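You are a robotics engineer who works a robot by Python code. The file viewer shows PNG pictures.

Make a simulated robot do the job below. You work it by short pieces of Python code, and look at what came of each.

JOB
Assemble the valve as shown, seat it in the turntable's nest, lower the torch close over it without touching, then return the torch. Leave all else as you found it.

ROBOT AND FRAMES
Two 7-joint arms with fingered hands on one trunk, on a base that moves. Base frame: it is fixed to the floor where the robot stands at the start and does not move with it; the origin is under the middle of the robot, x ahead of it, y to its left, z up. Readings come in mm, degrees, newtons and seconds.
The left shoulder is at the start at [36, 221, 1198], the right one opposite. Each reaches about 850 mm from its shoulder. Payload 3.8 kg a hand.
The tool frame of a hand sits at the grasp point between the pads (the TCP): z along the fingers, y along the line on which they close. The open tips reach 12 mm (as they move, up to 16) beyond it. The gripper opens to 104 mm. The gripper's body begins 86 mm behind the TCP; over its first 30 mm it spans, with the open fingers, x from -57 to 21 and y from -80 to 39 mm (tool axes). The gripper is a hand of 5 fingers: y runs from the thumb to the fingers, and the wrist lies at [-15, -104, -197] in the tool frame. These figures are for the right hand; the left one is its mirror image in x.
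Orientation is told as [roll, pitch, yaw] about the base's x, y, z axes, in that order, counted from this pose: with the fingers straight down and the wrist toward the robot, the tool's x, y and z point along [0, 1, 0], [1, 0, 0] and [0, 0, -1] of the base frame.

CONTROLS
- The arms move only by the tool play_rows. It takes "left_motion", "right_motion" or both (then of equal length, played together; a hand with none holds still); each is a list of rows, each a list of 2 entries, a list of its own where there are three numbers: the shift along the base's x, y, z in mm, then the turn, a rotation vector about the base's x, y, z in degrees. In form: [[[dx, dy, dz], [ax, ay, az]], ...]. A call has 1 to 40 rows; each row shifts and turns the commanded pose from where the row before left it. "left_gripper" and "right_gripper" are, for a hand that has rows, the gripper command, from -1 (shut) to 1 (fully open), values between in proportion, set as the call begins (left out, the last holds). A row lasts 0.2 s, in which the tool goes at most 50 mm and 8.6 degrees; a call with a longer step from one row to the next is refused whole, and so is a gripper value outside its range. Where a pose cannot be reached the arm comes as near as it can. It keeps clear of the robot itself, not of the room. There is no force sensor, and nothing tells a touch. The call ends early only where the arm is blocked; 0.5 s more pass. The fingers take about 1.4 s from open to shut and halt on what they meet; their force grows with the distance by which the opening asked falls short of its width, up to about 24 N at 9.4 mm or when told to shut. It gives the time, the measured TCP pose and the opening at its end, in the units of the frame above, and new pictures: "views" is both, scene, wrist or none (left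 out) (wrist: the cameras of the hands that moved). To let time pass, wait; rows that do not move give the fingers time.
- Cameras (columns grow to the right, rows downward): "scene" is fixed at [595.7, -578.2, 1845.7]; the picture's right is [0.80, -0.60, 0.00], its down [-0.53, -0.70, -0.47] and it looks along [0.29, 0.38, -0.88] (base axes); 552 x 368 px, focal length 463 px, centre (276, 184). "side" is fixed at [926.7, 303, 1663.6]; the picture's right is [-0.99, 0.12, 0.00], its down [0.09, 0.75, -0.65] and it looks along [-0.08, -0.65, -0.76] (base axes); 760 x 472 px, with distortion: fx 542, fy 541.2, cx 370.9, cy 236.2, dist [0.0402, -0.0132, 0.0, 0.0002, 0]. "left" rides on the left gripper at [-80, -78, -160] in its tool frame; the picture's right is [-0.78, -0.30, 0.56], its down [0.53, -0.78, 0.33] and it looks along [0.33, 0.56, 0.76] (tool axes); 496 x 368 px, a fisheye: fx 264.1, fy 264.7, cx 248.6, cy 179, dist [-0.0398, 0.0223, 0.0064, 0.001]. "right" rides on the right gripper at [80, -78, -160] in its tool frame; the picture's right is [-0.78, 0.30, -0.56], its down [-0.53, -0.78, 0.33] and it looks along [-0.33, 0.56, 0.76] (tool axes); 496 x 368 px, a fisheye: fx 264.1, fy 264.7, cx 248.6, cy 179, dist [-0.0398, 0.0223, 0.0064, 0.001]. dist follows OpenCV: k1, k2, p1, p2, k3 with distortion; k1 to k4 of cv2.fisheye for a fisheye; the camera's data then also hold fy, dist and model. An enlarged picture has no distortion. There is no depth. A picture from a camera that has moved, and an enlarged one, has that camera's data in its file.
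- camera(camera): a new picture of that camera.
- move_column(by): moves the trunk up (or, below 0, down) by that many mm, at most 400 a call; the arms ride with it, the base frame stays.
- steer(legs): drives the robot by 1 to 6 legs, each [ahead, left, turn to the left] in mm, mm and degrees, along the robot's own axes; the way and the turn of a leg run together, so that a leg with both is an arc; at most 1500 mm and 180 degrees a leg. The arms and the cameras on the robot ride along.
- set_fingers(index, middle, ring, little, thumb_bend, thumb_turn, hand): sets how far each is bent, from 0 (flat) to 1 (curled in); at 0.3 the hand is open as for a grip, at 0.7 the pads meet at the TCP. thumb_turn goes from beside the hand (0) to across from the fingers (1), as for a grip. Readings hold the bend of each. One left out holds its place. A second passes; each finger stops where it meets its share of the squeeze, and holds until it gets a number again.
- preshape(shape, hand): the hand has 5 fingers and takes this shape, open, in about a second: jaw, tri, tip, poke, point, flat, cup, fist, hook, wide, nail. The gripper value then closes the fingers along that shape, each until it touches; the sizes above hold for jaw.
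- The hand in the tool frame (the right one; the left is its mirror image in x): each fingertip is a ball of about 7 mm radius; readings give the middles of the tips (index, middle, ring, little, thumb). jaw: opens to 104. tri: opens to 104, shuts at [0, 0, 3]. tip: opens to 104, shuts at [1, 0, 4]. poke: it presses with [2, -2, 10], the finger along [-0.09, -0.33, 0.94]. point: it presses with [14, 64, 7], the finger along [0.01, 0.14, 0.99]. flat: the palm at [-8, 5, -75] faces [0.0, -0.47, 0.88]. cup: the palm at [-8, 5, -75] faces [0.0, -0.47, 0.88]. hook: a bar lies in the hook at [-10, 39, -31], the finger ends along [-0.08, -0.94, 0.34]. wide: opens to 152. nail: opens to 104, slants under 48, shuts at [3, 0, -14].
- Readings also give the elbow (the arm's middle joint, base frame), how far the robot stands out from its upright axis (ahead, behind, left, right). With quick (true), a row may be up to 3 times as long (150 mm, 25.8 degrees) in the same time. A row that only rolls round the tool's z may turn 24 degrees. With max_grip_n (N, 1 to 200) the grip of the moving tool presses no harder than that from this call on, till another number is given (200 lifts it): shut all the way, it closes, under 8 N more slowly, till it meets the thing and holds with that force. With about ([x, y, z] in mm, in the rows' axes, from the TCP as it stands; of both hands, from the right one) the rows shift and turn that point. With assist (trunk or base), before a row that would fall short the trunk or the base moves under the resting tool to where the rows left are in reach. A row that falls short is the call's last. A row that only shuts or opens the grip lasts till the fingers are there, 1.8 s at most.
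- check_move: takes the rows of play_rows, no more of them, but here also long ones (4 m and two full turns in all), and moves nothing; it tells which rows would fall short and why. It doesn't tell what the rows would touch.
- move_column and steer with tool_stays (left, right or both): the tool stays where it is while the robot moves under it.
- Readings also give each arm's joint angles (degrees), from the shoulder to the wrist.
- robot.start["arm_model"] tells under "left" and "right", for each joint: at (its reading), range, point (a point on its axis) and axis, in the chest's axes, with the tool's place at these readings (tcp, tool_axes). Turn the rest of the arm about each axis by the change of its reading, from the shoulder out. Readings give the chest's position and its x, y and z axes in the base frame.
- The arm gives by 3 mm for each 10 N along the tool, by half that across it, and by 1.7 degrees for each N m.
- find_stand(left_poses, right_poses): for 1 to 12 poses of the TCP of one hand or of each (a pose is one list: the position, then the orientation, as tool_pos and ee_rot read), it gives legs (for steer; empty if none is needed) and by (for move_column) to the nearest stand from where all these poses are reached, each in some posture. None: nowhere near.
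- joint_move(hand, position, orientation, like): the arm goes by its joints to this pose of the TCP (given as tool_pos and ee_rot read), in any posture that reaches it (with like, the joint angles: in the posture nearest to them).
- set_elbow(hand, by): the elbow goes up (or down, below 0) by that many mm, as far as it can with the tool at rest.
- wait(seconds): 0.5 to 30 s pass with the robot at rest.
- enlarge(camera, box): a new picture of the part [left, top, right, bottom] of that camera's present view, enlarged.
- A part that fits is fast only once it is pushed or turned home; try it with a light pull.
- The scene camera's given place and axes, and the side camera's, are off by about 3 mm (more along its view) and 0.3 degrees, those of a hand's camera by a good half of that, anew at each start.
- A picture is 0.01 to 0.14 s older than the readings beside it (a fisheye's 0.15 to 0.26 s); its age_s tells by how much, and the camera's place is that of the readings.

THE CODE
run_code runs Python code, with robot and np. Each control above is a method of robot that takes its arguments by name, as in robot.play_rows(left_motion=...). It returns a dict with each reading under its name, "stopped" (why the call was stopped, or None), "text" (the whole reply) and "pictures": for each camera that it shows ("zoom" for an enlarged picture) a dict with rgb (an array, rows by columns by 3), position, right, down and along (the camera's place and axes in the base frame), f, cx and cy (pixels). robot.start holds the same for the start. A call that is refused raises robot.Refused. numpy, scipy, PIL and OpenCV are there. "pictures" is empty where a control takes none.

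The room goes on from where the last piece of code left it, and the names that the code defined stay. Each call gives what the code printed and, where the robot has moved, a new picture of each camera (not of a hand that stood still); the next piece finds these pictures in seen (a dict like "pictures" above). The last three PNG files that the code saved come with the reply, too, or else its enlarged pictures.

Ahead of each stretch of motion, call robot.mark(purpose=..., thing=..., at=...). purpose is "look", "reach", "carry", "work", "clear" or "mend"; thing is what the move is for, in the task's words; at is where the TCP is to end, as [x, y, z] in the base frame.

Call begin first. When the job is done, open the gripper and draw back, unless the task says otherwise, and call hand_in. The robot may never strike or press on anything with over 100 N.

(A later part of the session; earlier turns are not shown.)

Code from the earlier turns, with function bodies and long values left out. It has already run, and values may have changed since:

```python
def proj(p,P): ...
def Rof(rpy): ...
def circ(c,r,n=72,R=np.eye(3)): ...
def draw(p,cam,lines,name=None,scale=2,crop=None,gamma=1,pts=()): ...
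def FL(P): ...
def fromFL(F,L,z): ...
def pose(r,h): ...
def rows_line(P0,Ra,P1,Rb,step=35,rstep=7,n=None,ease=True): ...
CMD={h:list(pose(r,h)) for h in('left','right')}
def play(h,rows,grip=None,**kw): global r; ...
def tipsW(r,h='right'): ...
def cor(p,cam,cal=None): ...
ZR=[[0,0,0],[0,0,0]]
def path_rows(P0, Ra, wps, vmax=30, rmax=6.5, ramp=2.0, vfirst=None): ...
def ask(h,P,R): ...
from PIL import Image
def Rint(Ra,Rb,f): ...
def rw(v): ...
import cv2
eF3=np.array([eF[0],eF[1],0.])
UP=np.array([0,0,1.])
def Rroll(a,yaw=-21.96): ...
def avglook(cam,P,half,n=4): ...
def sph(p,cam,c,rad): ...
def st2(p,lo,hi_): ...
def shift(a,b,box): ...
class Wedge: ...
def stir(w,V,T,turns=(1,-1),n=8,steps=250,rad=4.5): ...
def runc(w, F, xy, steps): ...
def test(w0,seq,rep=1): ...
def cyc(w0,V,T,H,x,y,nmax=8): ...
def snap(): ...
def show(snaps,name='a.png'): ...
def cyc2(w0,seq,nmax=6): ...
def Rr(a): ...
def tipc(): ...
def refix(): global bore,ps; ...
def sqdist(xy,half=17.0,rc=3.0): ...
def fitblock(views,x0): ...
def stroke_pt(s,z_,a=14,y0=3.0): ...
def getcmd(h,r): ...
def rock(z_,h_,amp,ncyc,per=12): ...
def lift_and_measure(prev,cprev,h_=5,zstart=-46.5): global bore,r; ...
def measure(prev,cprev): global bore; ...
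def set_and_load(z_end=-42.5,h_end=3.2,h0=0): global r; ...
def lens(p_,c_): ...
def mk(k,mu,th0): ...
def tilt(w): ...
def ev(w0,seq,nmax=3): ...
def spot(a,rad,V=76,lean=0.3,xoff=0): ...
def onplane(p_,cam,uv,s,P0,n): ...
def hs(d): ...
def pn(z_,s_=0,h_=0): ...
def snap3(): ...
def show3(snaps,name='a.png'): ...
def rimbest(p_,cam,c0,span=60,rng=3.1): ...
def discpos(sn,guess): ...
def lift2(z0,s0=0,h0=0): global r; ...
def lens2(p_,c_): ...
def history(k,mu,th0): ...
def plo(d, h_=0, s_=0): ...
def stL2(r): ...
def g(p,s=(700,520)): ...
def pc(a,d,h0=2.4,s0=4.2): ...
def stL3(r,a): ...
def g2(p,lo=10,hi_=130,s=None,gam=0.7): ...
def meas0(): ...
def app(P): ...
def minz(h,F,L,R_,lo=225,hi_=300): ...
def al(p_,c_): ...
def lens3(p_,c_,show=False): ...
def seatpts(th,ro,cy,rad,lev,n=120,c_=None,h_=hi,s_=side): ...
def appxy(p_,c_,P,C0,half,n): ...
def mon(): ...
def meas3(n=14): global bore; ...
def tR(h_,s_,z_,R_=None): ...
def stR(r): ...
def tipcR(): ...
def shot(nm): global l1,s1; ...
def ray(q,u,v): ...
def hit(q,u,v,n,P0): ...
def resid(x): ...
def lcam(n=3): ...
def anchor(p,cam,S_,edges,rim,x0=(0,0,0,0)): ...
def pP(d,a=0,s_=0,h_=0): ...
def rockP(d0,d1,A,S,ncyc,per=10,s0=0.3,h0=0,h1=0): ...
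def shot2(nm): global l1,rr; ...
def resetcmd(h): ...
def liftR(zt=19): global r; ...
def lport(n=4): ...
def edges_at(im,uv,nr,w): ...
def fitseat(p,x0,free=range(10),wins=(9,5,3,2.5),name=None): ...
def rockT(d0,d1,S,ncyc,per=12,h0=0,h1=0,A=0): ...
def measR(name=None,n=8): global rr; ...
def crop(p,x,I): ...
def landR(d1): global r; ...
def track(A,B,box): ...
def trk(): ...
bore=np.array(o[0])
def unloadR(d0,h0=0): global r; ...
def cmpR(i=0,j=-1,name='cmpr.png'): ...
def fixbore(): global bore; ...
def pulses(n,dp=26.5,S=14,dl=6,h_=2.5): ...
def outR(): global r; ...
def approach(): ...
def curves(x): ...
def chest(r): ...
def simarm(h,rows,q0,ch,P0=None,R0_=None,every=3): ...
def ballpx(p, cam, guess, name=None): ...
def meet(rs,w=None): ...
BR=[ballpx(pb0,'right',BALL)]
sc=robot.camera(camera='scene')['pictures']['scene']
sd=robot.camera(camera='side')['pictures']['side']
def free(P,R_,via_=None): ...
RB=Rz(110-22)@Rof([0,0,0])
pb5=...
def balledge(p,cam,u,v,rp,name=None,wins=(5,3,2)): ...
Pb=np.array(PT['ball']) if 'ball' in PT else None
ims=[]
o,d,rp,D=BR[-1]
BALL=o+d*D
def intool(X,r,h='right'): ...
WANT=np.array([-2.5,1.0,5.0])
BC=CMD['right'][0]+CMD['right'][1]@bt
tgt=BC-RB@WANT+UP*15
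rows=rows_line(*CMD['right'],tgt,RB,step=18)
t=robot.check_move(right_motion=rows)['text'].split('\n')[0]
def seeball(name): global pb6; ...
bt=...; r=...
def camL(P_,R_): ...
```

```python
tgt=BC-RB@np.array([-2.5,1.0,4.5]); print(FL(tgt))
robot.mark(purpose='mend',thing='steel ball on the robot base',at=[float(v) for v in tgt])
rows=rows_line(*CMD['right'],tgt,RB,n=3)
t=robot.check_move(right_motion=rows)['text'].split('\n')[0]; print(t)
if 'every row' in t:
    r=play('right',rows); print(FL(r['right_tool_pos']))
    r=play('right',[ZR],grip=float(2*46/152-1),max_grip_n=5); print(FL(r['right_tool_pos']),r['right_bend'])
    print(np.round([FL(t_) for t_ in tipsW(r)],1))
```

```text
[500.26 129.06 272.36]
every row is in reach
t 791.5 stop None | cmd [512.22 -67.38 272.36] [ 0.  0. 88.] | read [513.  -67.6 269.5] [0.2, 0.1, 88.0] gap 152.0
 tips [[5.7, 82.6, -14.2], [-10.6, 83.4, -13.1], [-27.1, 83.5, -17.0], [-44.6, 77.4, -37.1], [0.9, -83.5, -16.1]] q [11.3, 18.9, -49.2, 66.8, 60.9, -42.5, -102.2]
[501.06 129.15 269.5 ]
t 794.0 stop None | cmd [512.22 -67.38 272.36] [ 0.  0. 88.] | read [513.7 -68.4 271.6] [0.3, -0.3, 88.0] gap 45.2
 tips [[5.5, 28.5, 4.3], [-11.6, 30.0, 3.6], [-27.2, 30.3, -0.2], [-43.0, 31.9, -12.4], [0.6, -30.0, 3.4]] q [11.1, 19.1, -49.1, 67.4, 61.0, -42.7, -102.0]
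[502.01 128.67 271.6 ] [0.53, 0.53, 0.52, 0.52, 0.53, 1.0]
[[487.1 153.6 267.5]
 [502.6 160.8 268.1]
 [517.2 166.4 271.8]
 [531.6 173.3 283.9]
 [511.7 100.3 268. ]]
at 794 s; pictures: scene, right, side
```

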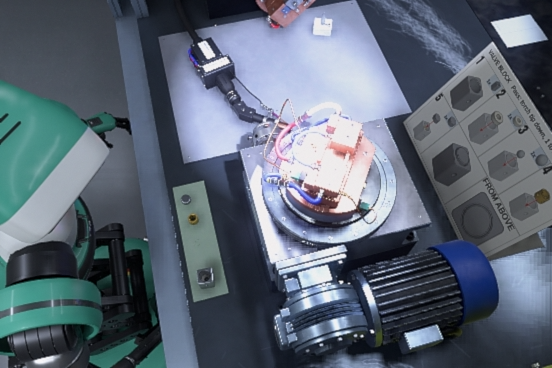

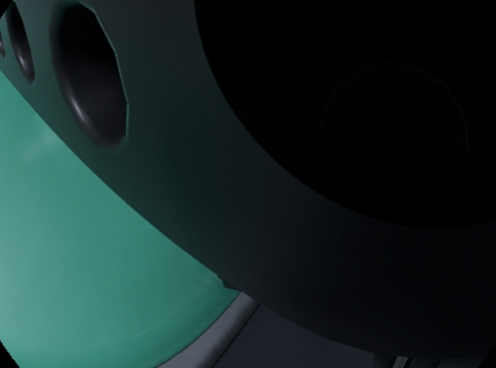

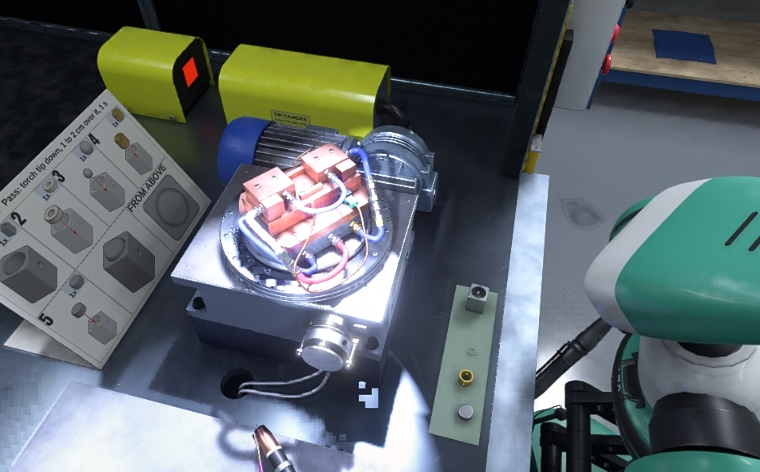

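```python
r=play('right',[ZR],grip=-1,max_grip_n=5); print(FL(r['right_tool_pos']),r['right_bend'])
print(np.round([FL(t_) for t_ in tipsW(r)],1))
print(robot.check_move(right_motion=[rw([0,0,2]),rw([0,0,3]),rw([0,0,4]),rw([0,0,5])])['text'].split('\n')[0])
```

```text
t 796.3 stop None | cmd [512.22 -67.38 272.36] [ 0.  0. 88.] | read [513.2 -70.9 270.8] [0.2, 0.1, 88.1] gap 4.8
 tips [[6.7, 6.6, 3.7], [-11.1, 6.3, 2.7], [-26.9, 1.2, -0.2], [-43.0, 2.6, -11.7], [0.3, -14.7, 3.4]] q [11.1, 19.3, -49.2, 67.7, 60.4, -42.7, -101.4]
[502.48 126.16 270.8 ] [0.7, 0.7, 0.71, 0.71, 0.65, 1.0]
[[493.9 130.1 267.1]
 [510.7 135.9 268.1]
 [527.3 136.5 270.9]
 [542.  143.4 282.3]
 [507.2 112.2 267.4]]
every row is in reach
at 796 s; pictures: scene, right, side
```

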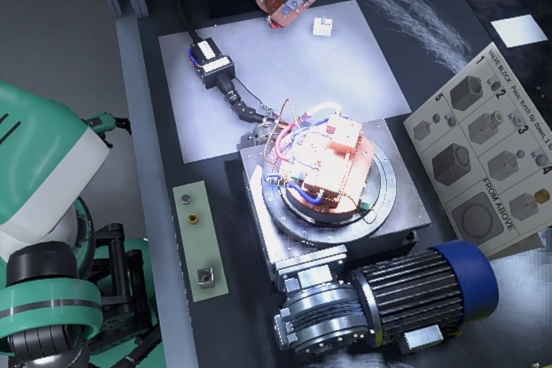

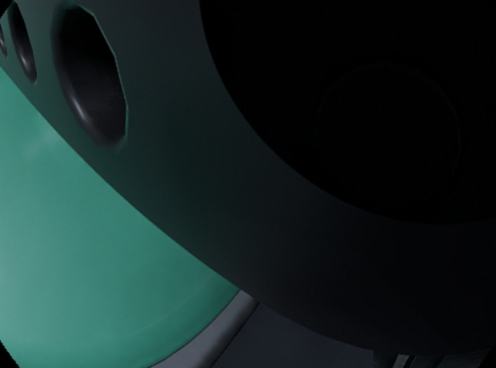

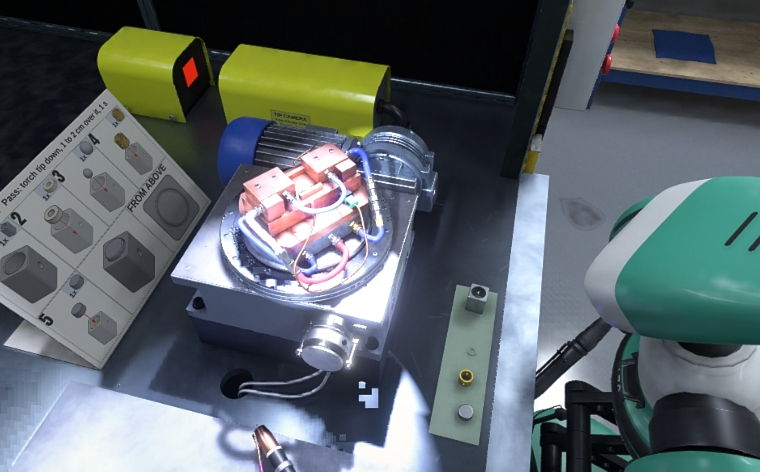

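```python
robot.mark(purpose='mend',thing='steel ball',at=[float(v) for v in CMD['right'][0]+UP*15])
r=play('right',[rw([0,0,z]) for z in(1,1.5,2,3,4,3.5)]); print(FL(r['right_tool_pos']),r['right_bend'])
```

```text
t 797.9 stop None | cmd [512.22 -67.38 287.36] [ 0.  0. 88.] | read [512.6 -68.  285.8] [0.2, 0.0, 88.1] gap 2.9
 tips [[6.9, 7.3, 4.8], [-11.1, 6.3, 2.7], [-26.9, 1.2, -0.2], [-43.0, 2.6, -11.7], [-0.3, -15.2, 3.8]] q [9.8, 21.4, -49.1, 72.8, 58.7, -43.8, -98.1]
[500.84 128.63 285.8 ] [0.69, 0.7, 0.71, 0.71, 0.66, 1.0]
at 798 s; pictures: scene, right, side
```

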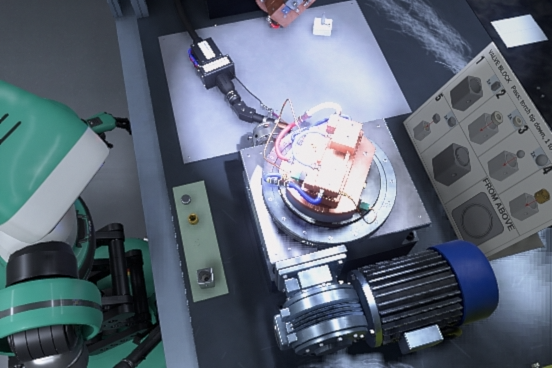

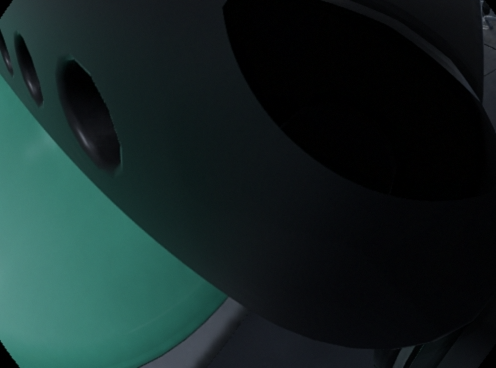

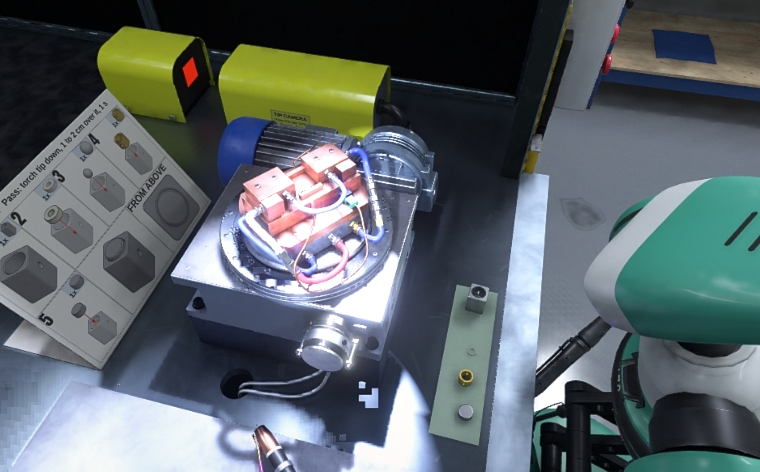

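```python
tgt=fromFL(497,55,286)
rows=rows_line(*CMD['right'],tgt,RB,step=14)
t=robot.check_move(right_motion=rows)['text'].split('\n')[0]; print(t)
if 'every row' in t:
    robot.mark(purpose='mend',thing='steel ball',at=[float(v) for v in tgt])
    r=play('right',rows); print(FL(r['right_tool_pos']),r['right_bend'])
    P_,R_=pose(r,'right'); pb7=avglook('right',P_+R_@[-2,-3,4],34,6); Image.fromarray(g2(pb7,0,130,2)).save('b7.png')
```

```text
every row is in reach
t 799.6 stop None | cmd [ 481.51 -134.85  286.  ] [ 0.  0. 88.] | read [ 482.2 -134.9  282.6] [0.1, -0.1, 88.0] gap 2.9
 tips [[6.9, 7.3, 4.8], [-11.1, 6.3, 2.7], [-26.9, 1.2, -0.2], [-43.0, 2.6, -11.7], [-0.3, -15.2, 3.8]] q [7.2, 29.5, -45.5, 74.7, 68.3, -44.4, -107.5]
[497.66  55.21 282.6 ] [0.69, 0.7, 0.71, 0.71, 0.66, 1.0]
at 800 s; pictures: scene, right, side, b7.png
```

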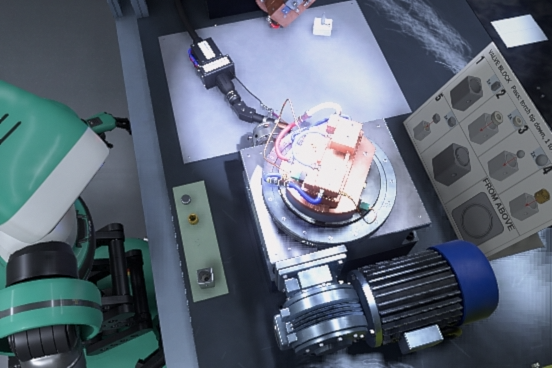

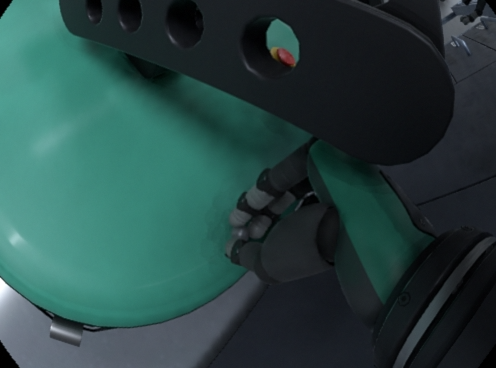

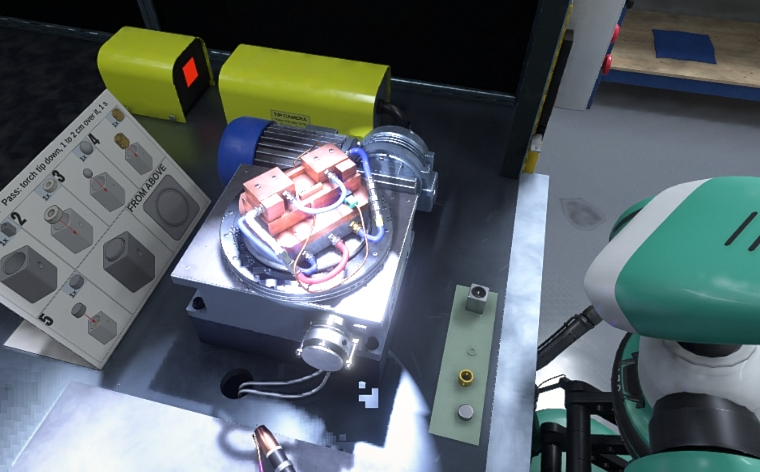

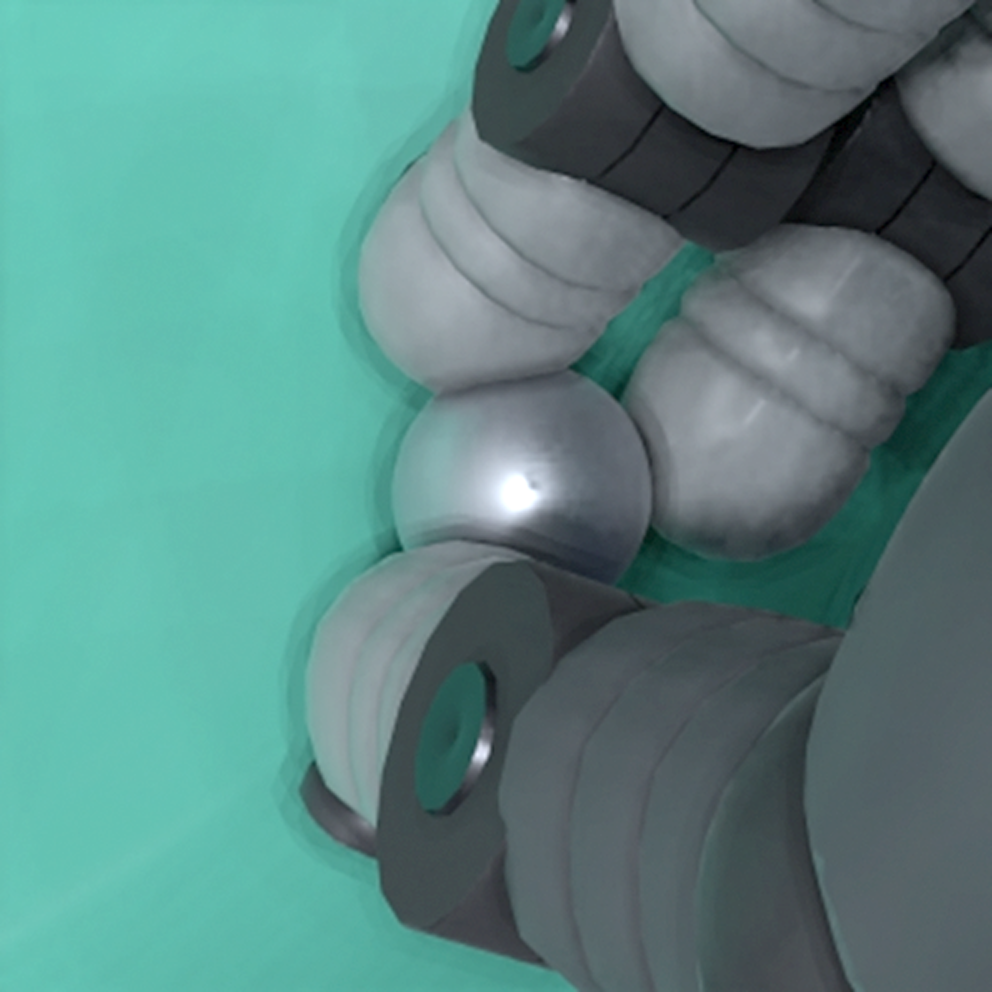

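```python
o,d,rp,D=balledge(pb7,'right',261,247,65,'b7e.png',wins=(3,2,1.5)); BT=intool(o+d*D,r); print('ball in tool',BT,rp)
wps=[(fromFL(492,-30,288),RB),(fromFL(478,-95,315),RB),(fromFL(450,-125,470),RB)]
rows=path_rows(*CMD['right'],wps,vmax=24,ramp=3)
t=robot.check_move(right_motion=rows)['text'].split('\n')[0]; print(t,len(rows))
if 'every row' in t:
    robot.mark(purpose='carry',thing='steel ball',at=[float(v) for v in bore+UP*14])
    r=play('right',rows); print(FL(r['right_tool_pos']),FL(r['right_elbow']))
```

```text
ball in tool [-1.73 -1.53  6.27] 65.09567669548802
every row is in reach 17
t 803.4 stop None | cmd [ 370.61 -284.21  470.  ] [ 0.  0. 88.] | read [ 371.7 -283.5  468.8] [0.2, 0.0, 88.0] gap 2.7
 tips [[5.9, 6.9, 4.4], [-11.1, 6.3, 2.7], [-26.9, 1.2, -0.2], [-43.0, 2.6, -11.7], [0.9, -14.8, 3.3]] q [-36.3, 88.0, -19.3, 116.2, 111.7, -27.0, -122.0]
[ 450.75 -123.93  468.8 ] [ 419.11 -340.15  962.8 ]
at 803 s; pictures: scene, right, side, b7e.png
```

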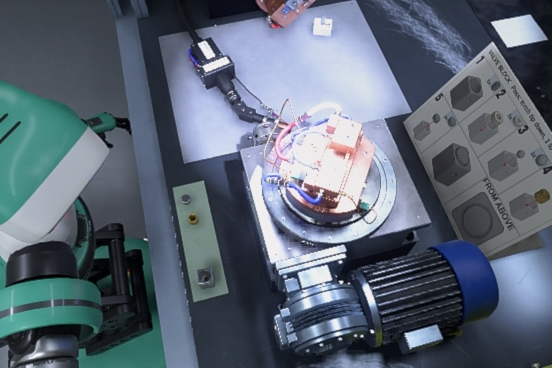

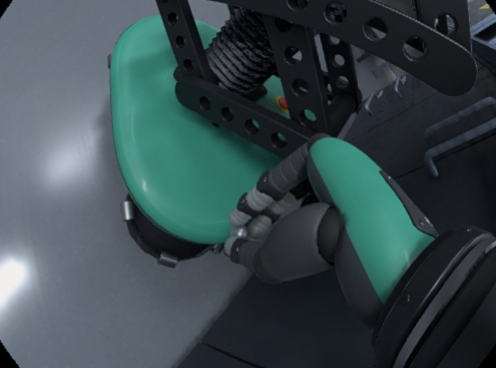

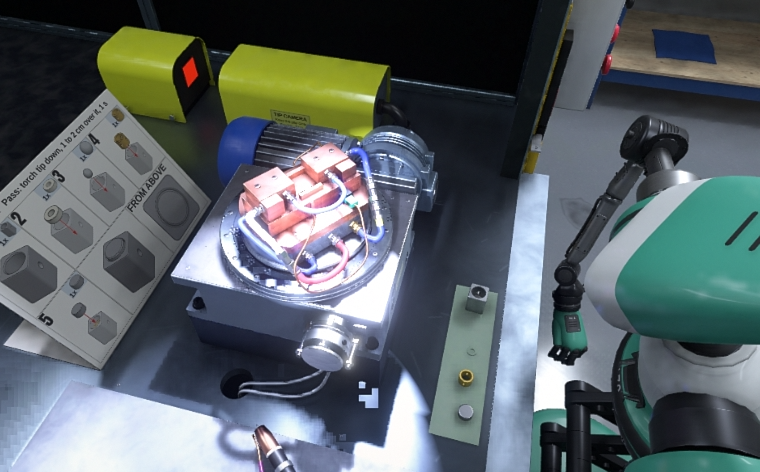

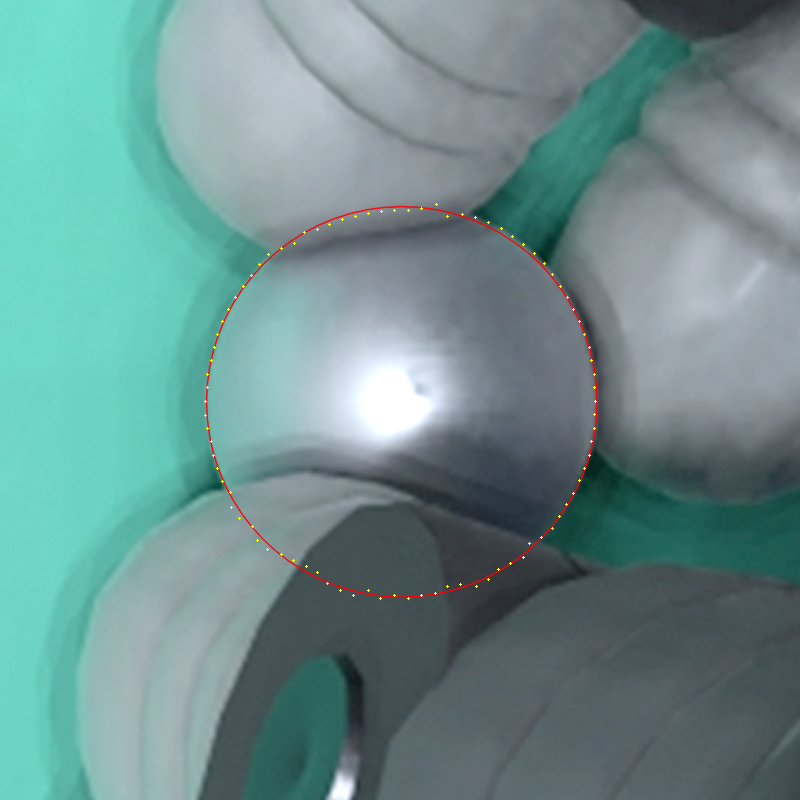

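```python
r=robot.move_column(by=300); print(r['stopped'],r['trunk travel left (down, up)'],r['right_joint angles'],r['right_fingertips'],r['robot x, y, heading'])
resetcmd('left'); resetcmd('right')
ch=chest(r); print(FL(ch[0]),FL(r['right_elbow']),FL(r['left_elbow']),FL(CMD['left'][0]),FL(CMD['right'][0]),r['right_ee_rot'])
fixbore()
P_,R_=pose(r,'right'); pb8=avglook('right',P_+R_@[-2,-3,4],34,4); Image.fromarray(g2(pb8,0,200,1.5)).save('b8.png')
```

```text
None [-394.0, 62.0] [-27.3, 68.0, -25.7, 103.1, 96.3, -51.3, -112.6] [[5.9, 6.9, 4.4], [-11.1, 6.3, 2.7], [-26.9, 1.2, -0.2], [-43.0, 2.6, -11.7], [-0.2, -15.0, 3.0]] [352.2, 45.2, -21.3]
[ 284.73  172.28 1323.4 ] [ 293.73 -315.33 1201.3 ] [  90.17  511.75 1187.1 ] [493.37 660.85 847.7 ] [ 449.4  -124.58  767.  ] [0.1, 0.0, 88.0]
bore [ 657.63 -239.44  845.34] 0.02
at 808 s; pictures: scene, right, left, side, b8.png
```

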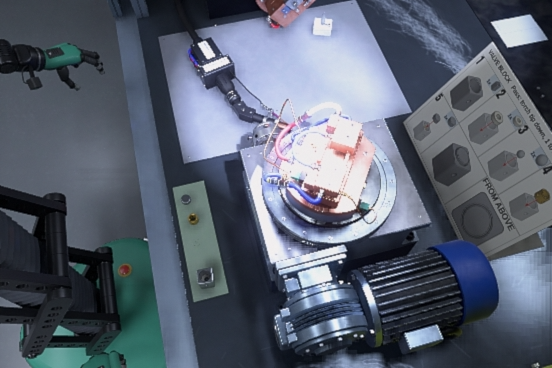

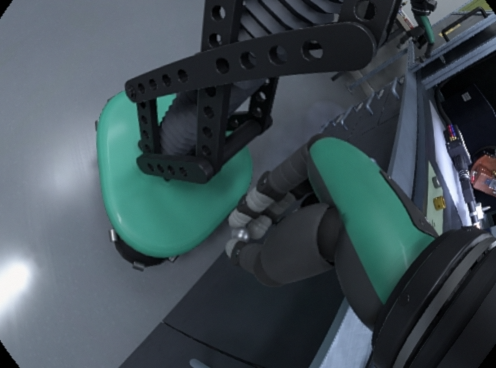

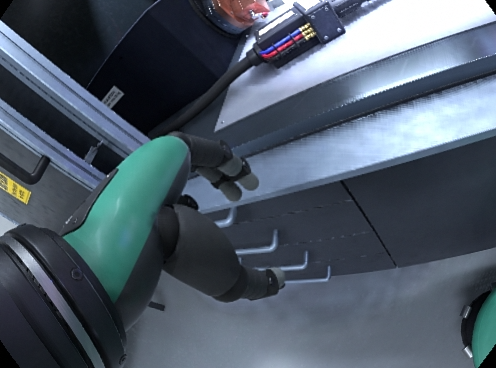

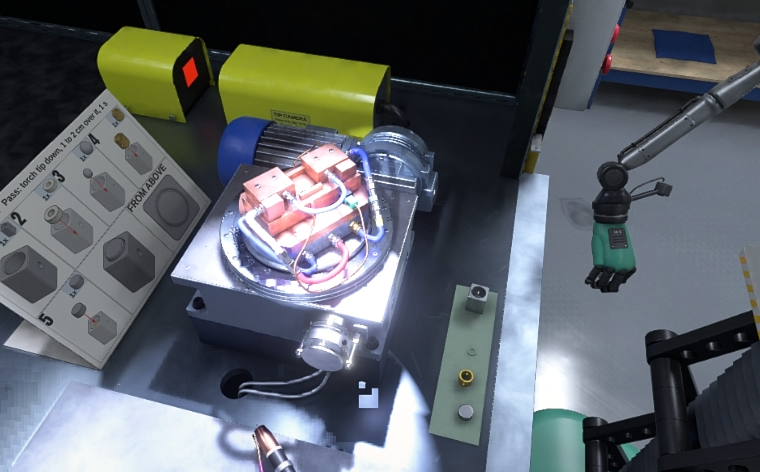

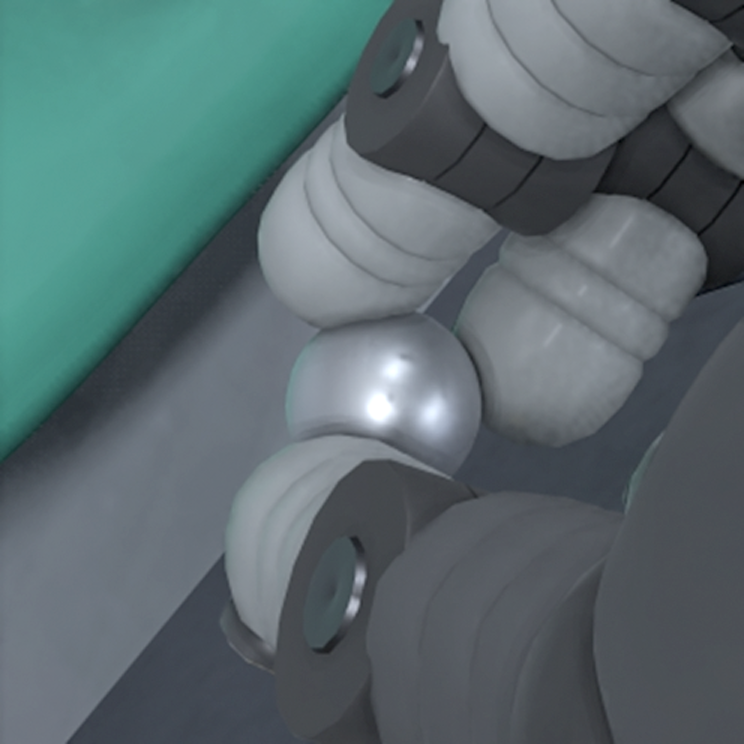

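```python
RA=Rof([0,0,-22]); BT=np.array([-1.5,-2.5,5.3])
tgt=bore+UP*20-RA@BT
Rc=CMD['right'][1]
wps=[(fromFL(470,-115,865),Rint(Rc,RA,0.25)),(fromFL(580,-50,915),Rint(Rc,RA,0.65)),(tgt+UP*22-eF3*12,RA),(tgt,RA)]
rows=path_rows(*CMD['right'],wps,vmax=26,rmax=6.5,ramp=3)
t=robot.check_move(right_motion=rows)['text'].split('\n')[0]; print(t,len(rows))
simarm('right',rows,r['right_joint angles'],ch,every=4)
if 'every row' in t:
    robot.mark(purpose='carry',thing='steel ball',at=[float(v) for v in tgt-UP*12])
    r=play('right',rows)
    P_,R_=pose(r,'right'); Bw=P_+R_@BT
    ps=avglook('side',bore+UP*10,26,4); pc=avglook('scene',bore+UP*10,22,4); pr=avglook('right',bore+UP*8,50,4)
    a=draw(ps,'side',[circ(bore,13.5),sph(ps,'side',Bw,7)],scale=1.6); b=draw(pc,'scene',[circ(bore,13.5),sph(pc,'scene',Bw,7)],scale=1.6); 
    Image.fromarray(a).save('c1.png'); Image.fromarray(b).save('c2.png'); draw(pr,'right',[circ(bore,13.5),sph(pr,'right',Bw,7)],name='c3.png',scale=2,gamma=0.7)
```

```text
every row is in reach 21
0 [ 449. -125.  772.] elbow [ 296. -317. 1210.] wrist [ 498. -218.  969.] err 0.0 marg 38 [ -28.   69.  -25.  104.   97.  -50. -112.]
4 [ 465. -118.  854.] elbow [ 372. -338. 1342.] wrist [ 475. -222. 1051.] err 0.0 marg 20 [ -34.  101.  -32.  122.  144.  -18. -121.]
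8 [513. -91. 899.] elbow [ 367. -335. 1370.] wrist [ 477. -189. 1096.] err 0.0 marg 12 [ -18.  105.  -43.  132.  148.   -1. -100.]
12 [588. -45. 915.] elbow [ 457. -305. 1378.] wrist [ 512. -118. 1112.] err 0.0 marg 1 [-54. 118.  -1. 136. 163.  27. -77.]
16 [666.  12. 903.] elbow [ 568. -198. 1396.] wrist [ 564.  -30. 1113.] err 95.5 marg 0 [-66. 147.  17. 130. 164.  51. -43.]
20 [702.  25. 871.] elbow [ 570. -194. 1399.] wrist [ 597.   10. 1142.] err 232.8 marg 0 [-66. 147.  28. 127. 164.  62. -48.]
t 813.1 stop None | cmd [ 660.51 -238.98  870.64] [  0.   0. -22.] | read [ 662.2 -238.7  872.1] [0.2, 0.2, -21.9] gap 0.0
 tips [[6.1, 4.0, 5.0], [-10.9, 1.3, 2.9], [-26.9, 3.9, 0.3], [-42.8, 5.6, -11.7], [-0.2, -5.4, 3.0]] q [-11.9, 12.4, -16.5, 116.0, -5.2, -65.9, 22.7]
at 813 s; pictures: scene, right, side, c1.png, c2.png, c3.png
```

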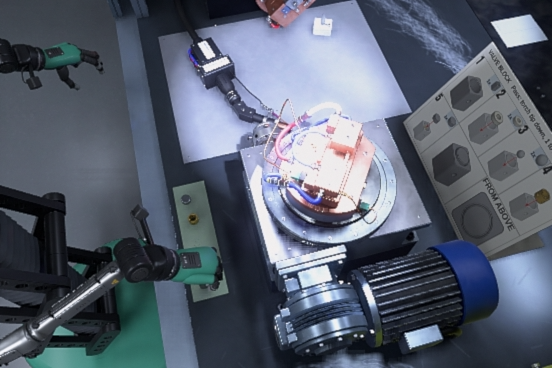

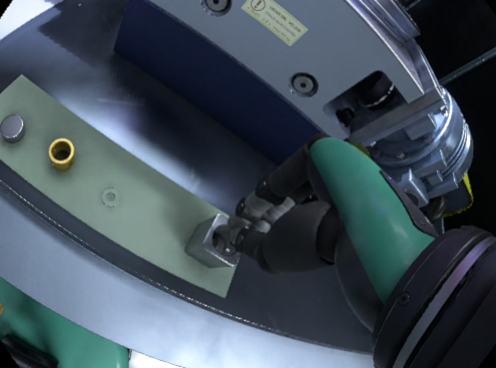

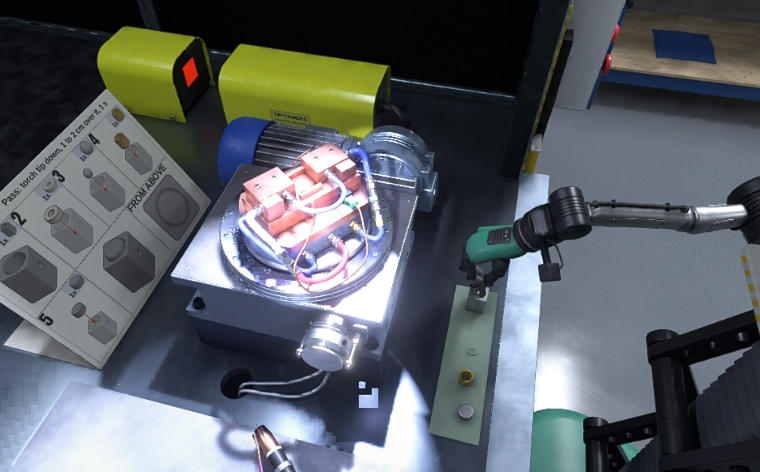

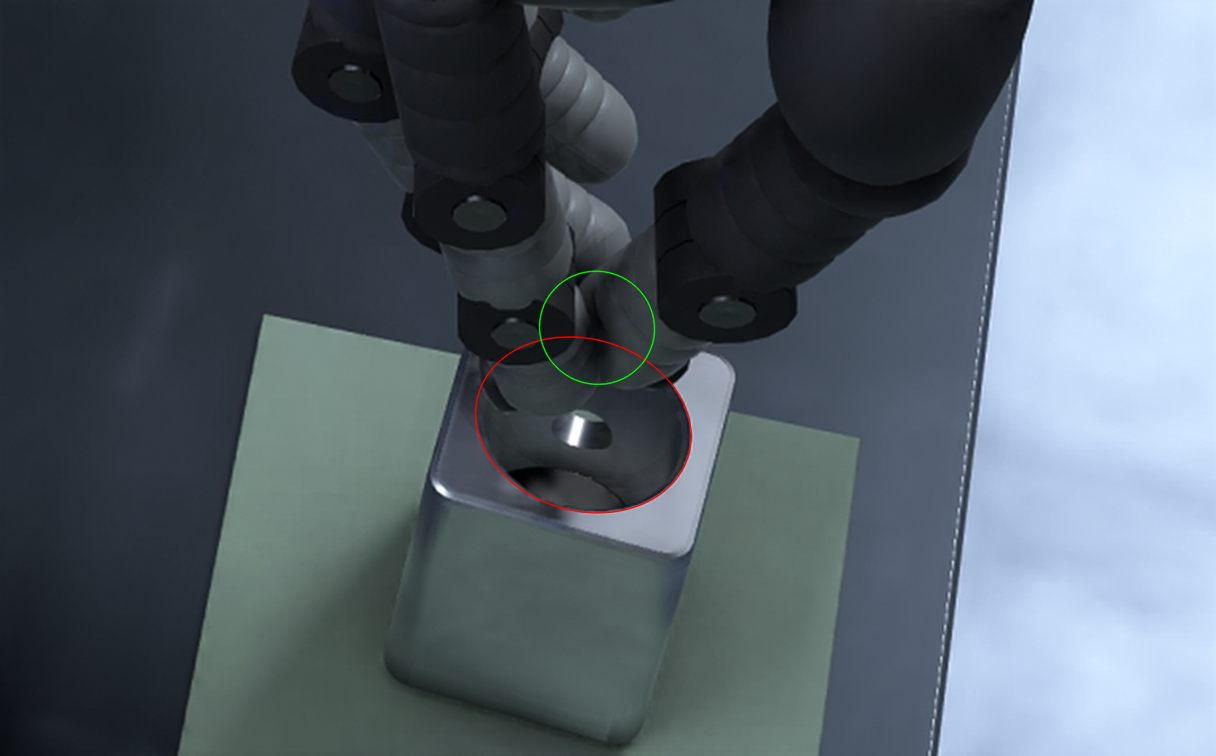

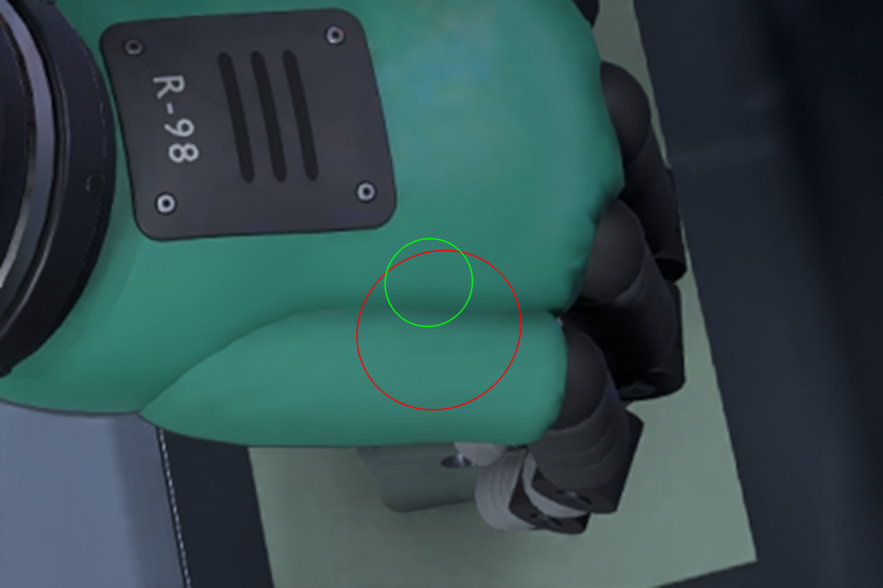

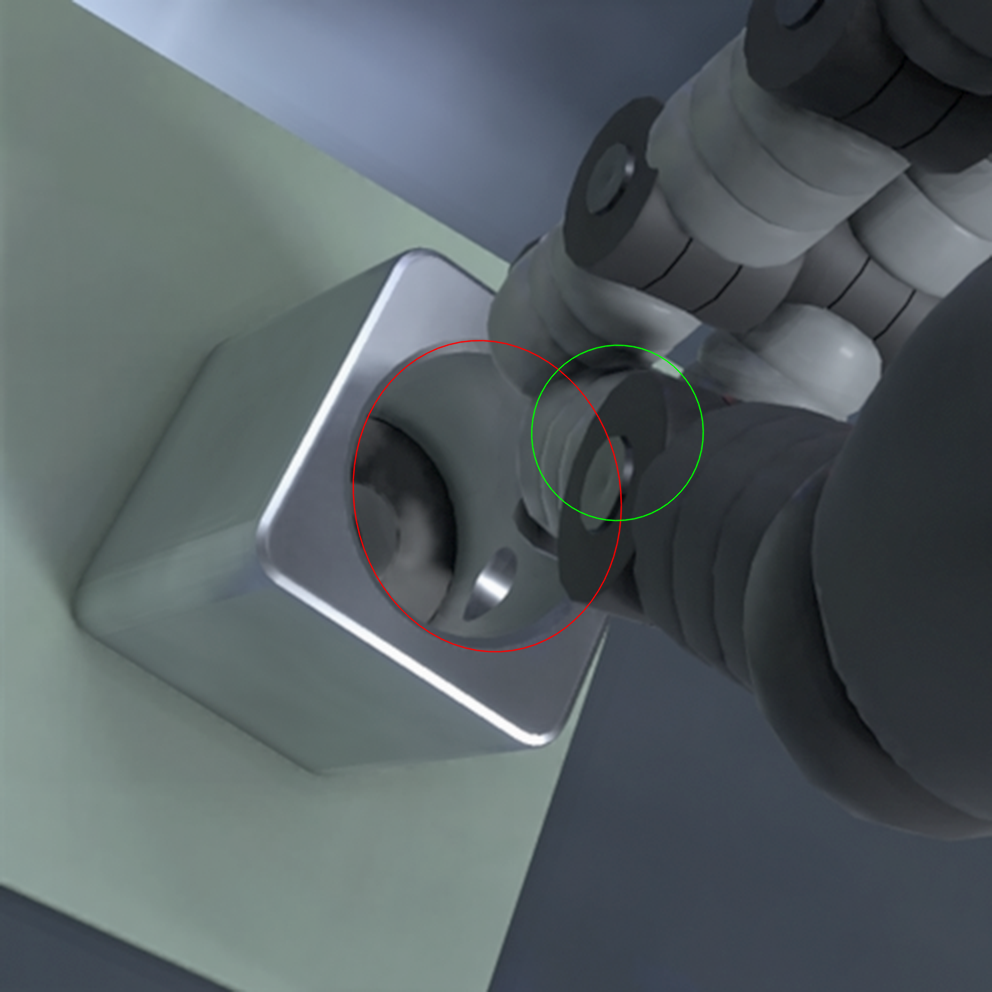

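```python
def zz(cam,box,name,s=2,lo=0,hi_=220):
    p=robot.enlarge(camera=cam,box=box)['pictures']['zoom']; Image.fromarray(g2(p,lo,hi_,s)).save(name); return p
s_a=zz('side',[440,170,660,306],'s_a.png')
s_b=zz('side',[440,300,720,472],'s_b.png')
s_c=zz('scene',[60,228,270,368],'s_c.png',2.6)
```

```text
at 813 s; pictures: s_a.png, s_b.png, s_c.png
```

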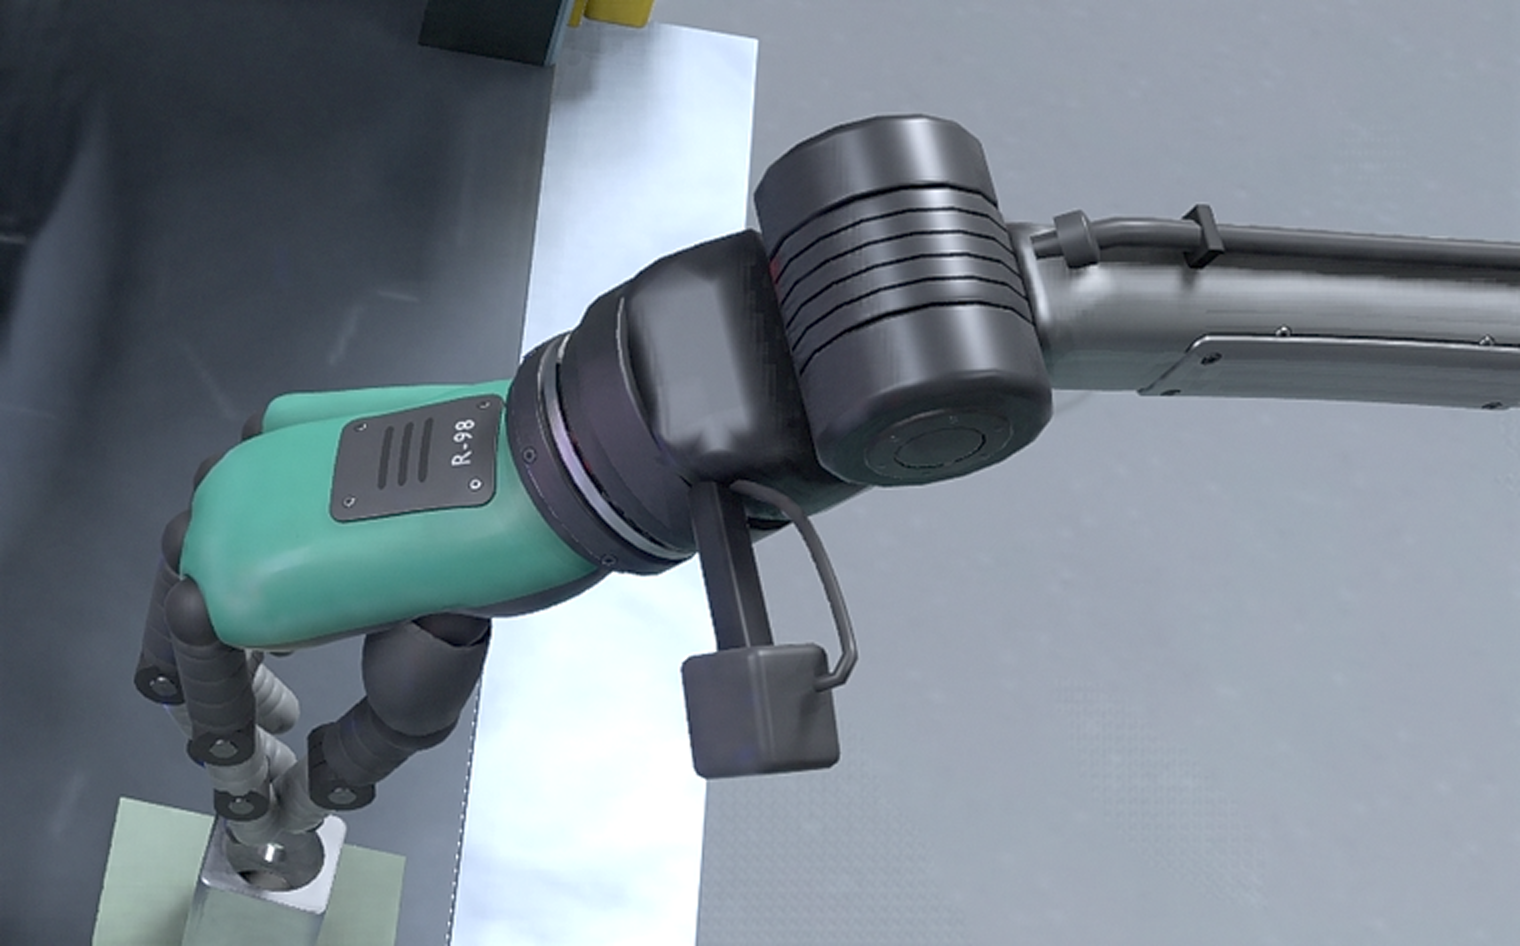

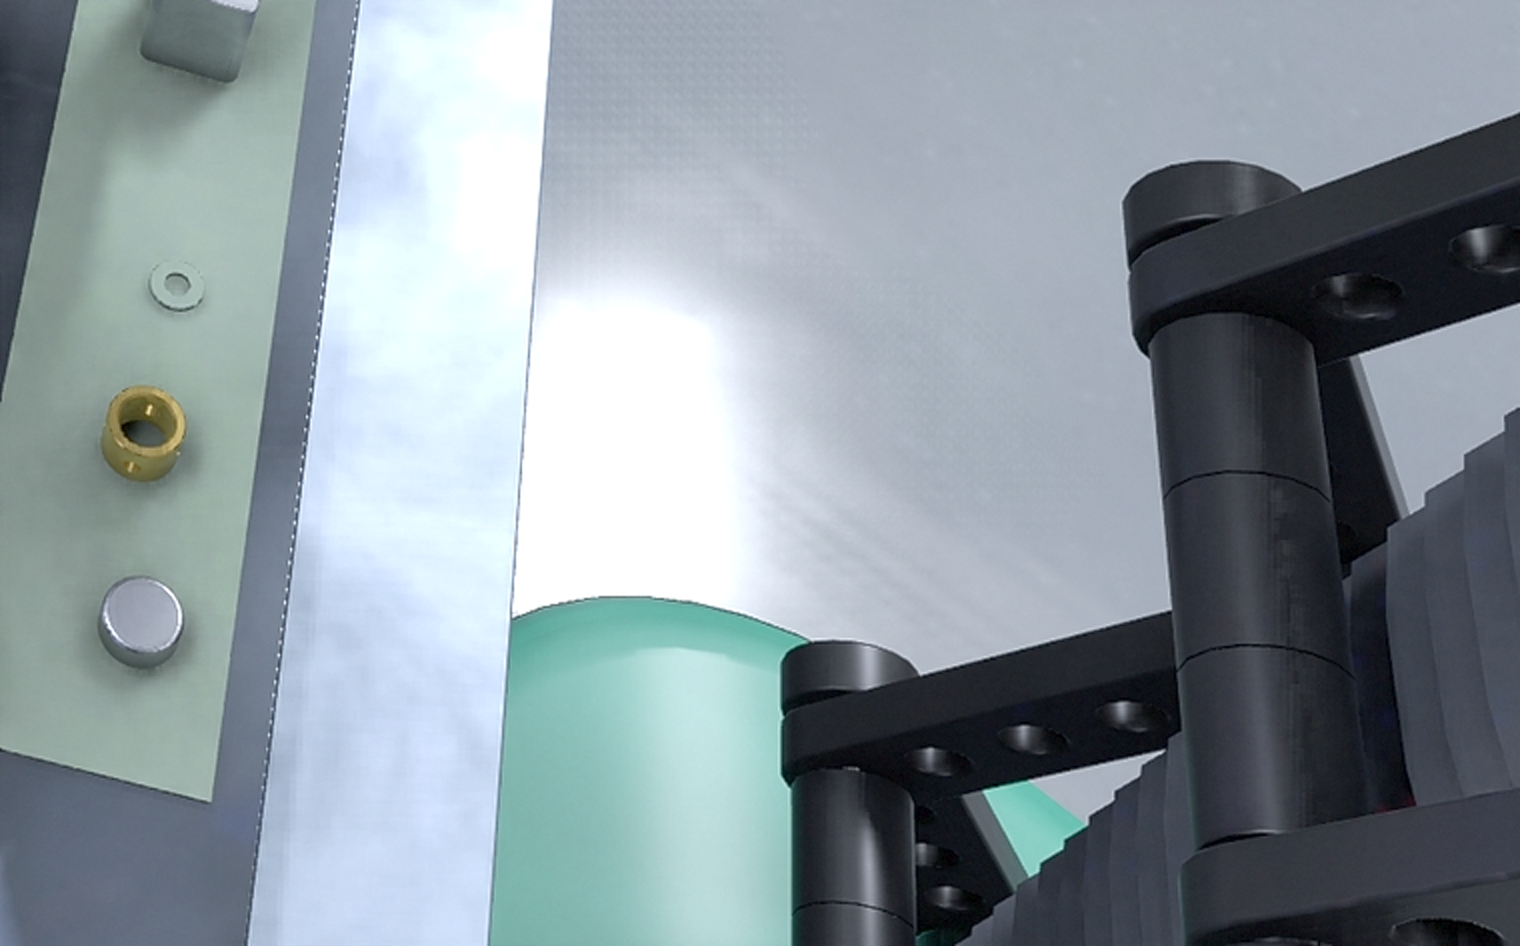

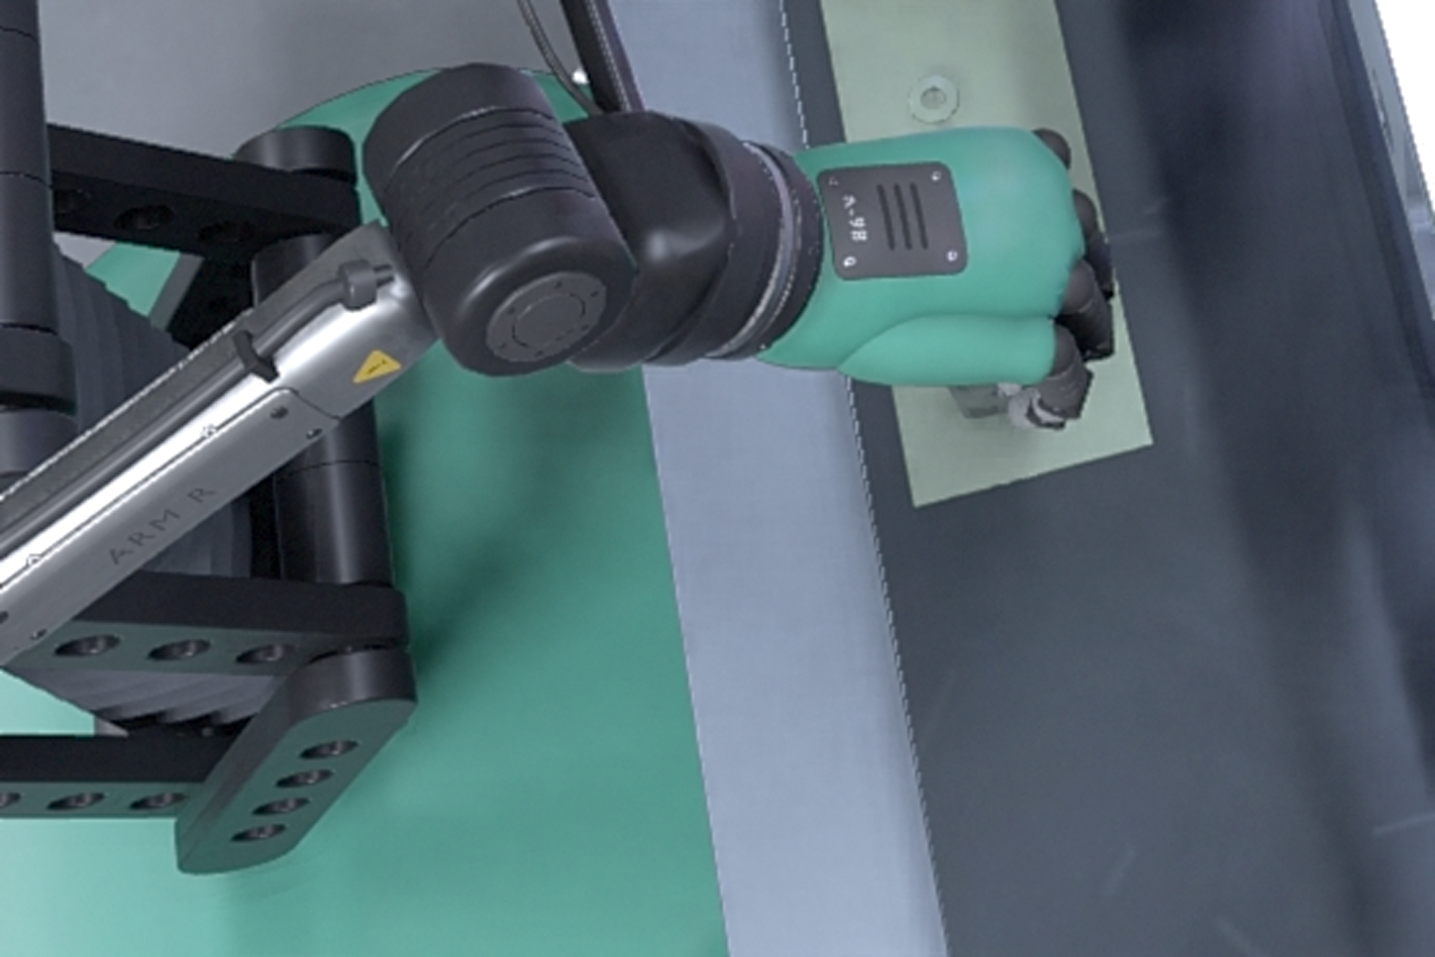

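```python
def avgcam(cam,n=6): return np.mean([robot.camera(camera=cam)['pictures'][cam]['rgb'] for i in range(n)],0)
sd2=avgcam('side'); sc2=avgcam('scene')
def dif(a,b,s=2):
    a=cv2.GaussianBlur(a.astype(np.float32),(0,0),0.6); b=cv2.GaussianBlur(b.astype(np.float32),(0,0),0.6)
    d=(a-b).mean(2); d=d-cv2.medianBlur(d,5) if False else d-cv2.GaussianBlur(d,(0,0),5)
    return cv2.resize(np.clip(128+d*5,0,255).astype(np.uint8),None,fx=s,fy=s,interpolation=cv2.INTER_CUBIC)
Image.fromarray(dif(sd2,sd['rgb'])).save('df1.png'); Image.fromarray(dif(sc2,sc['rgb'],2.6)).save('df2.png')
rc2=avgcam('right'); Image.fromarray(cv2.resize(rc2.astype(np.uint8),None,fx=3,fy=3,interpolation=cv2.INTER_CUBIC)).save('df3.png')
```

```text
at 813 s; pictures: df1.png, df2.png, df3.png
```

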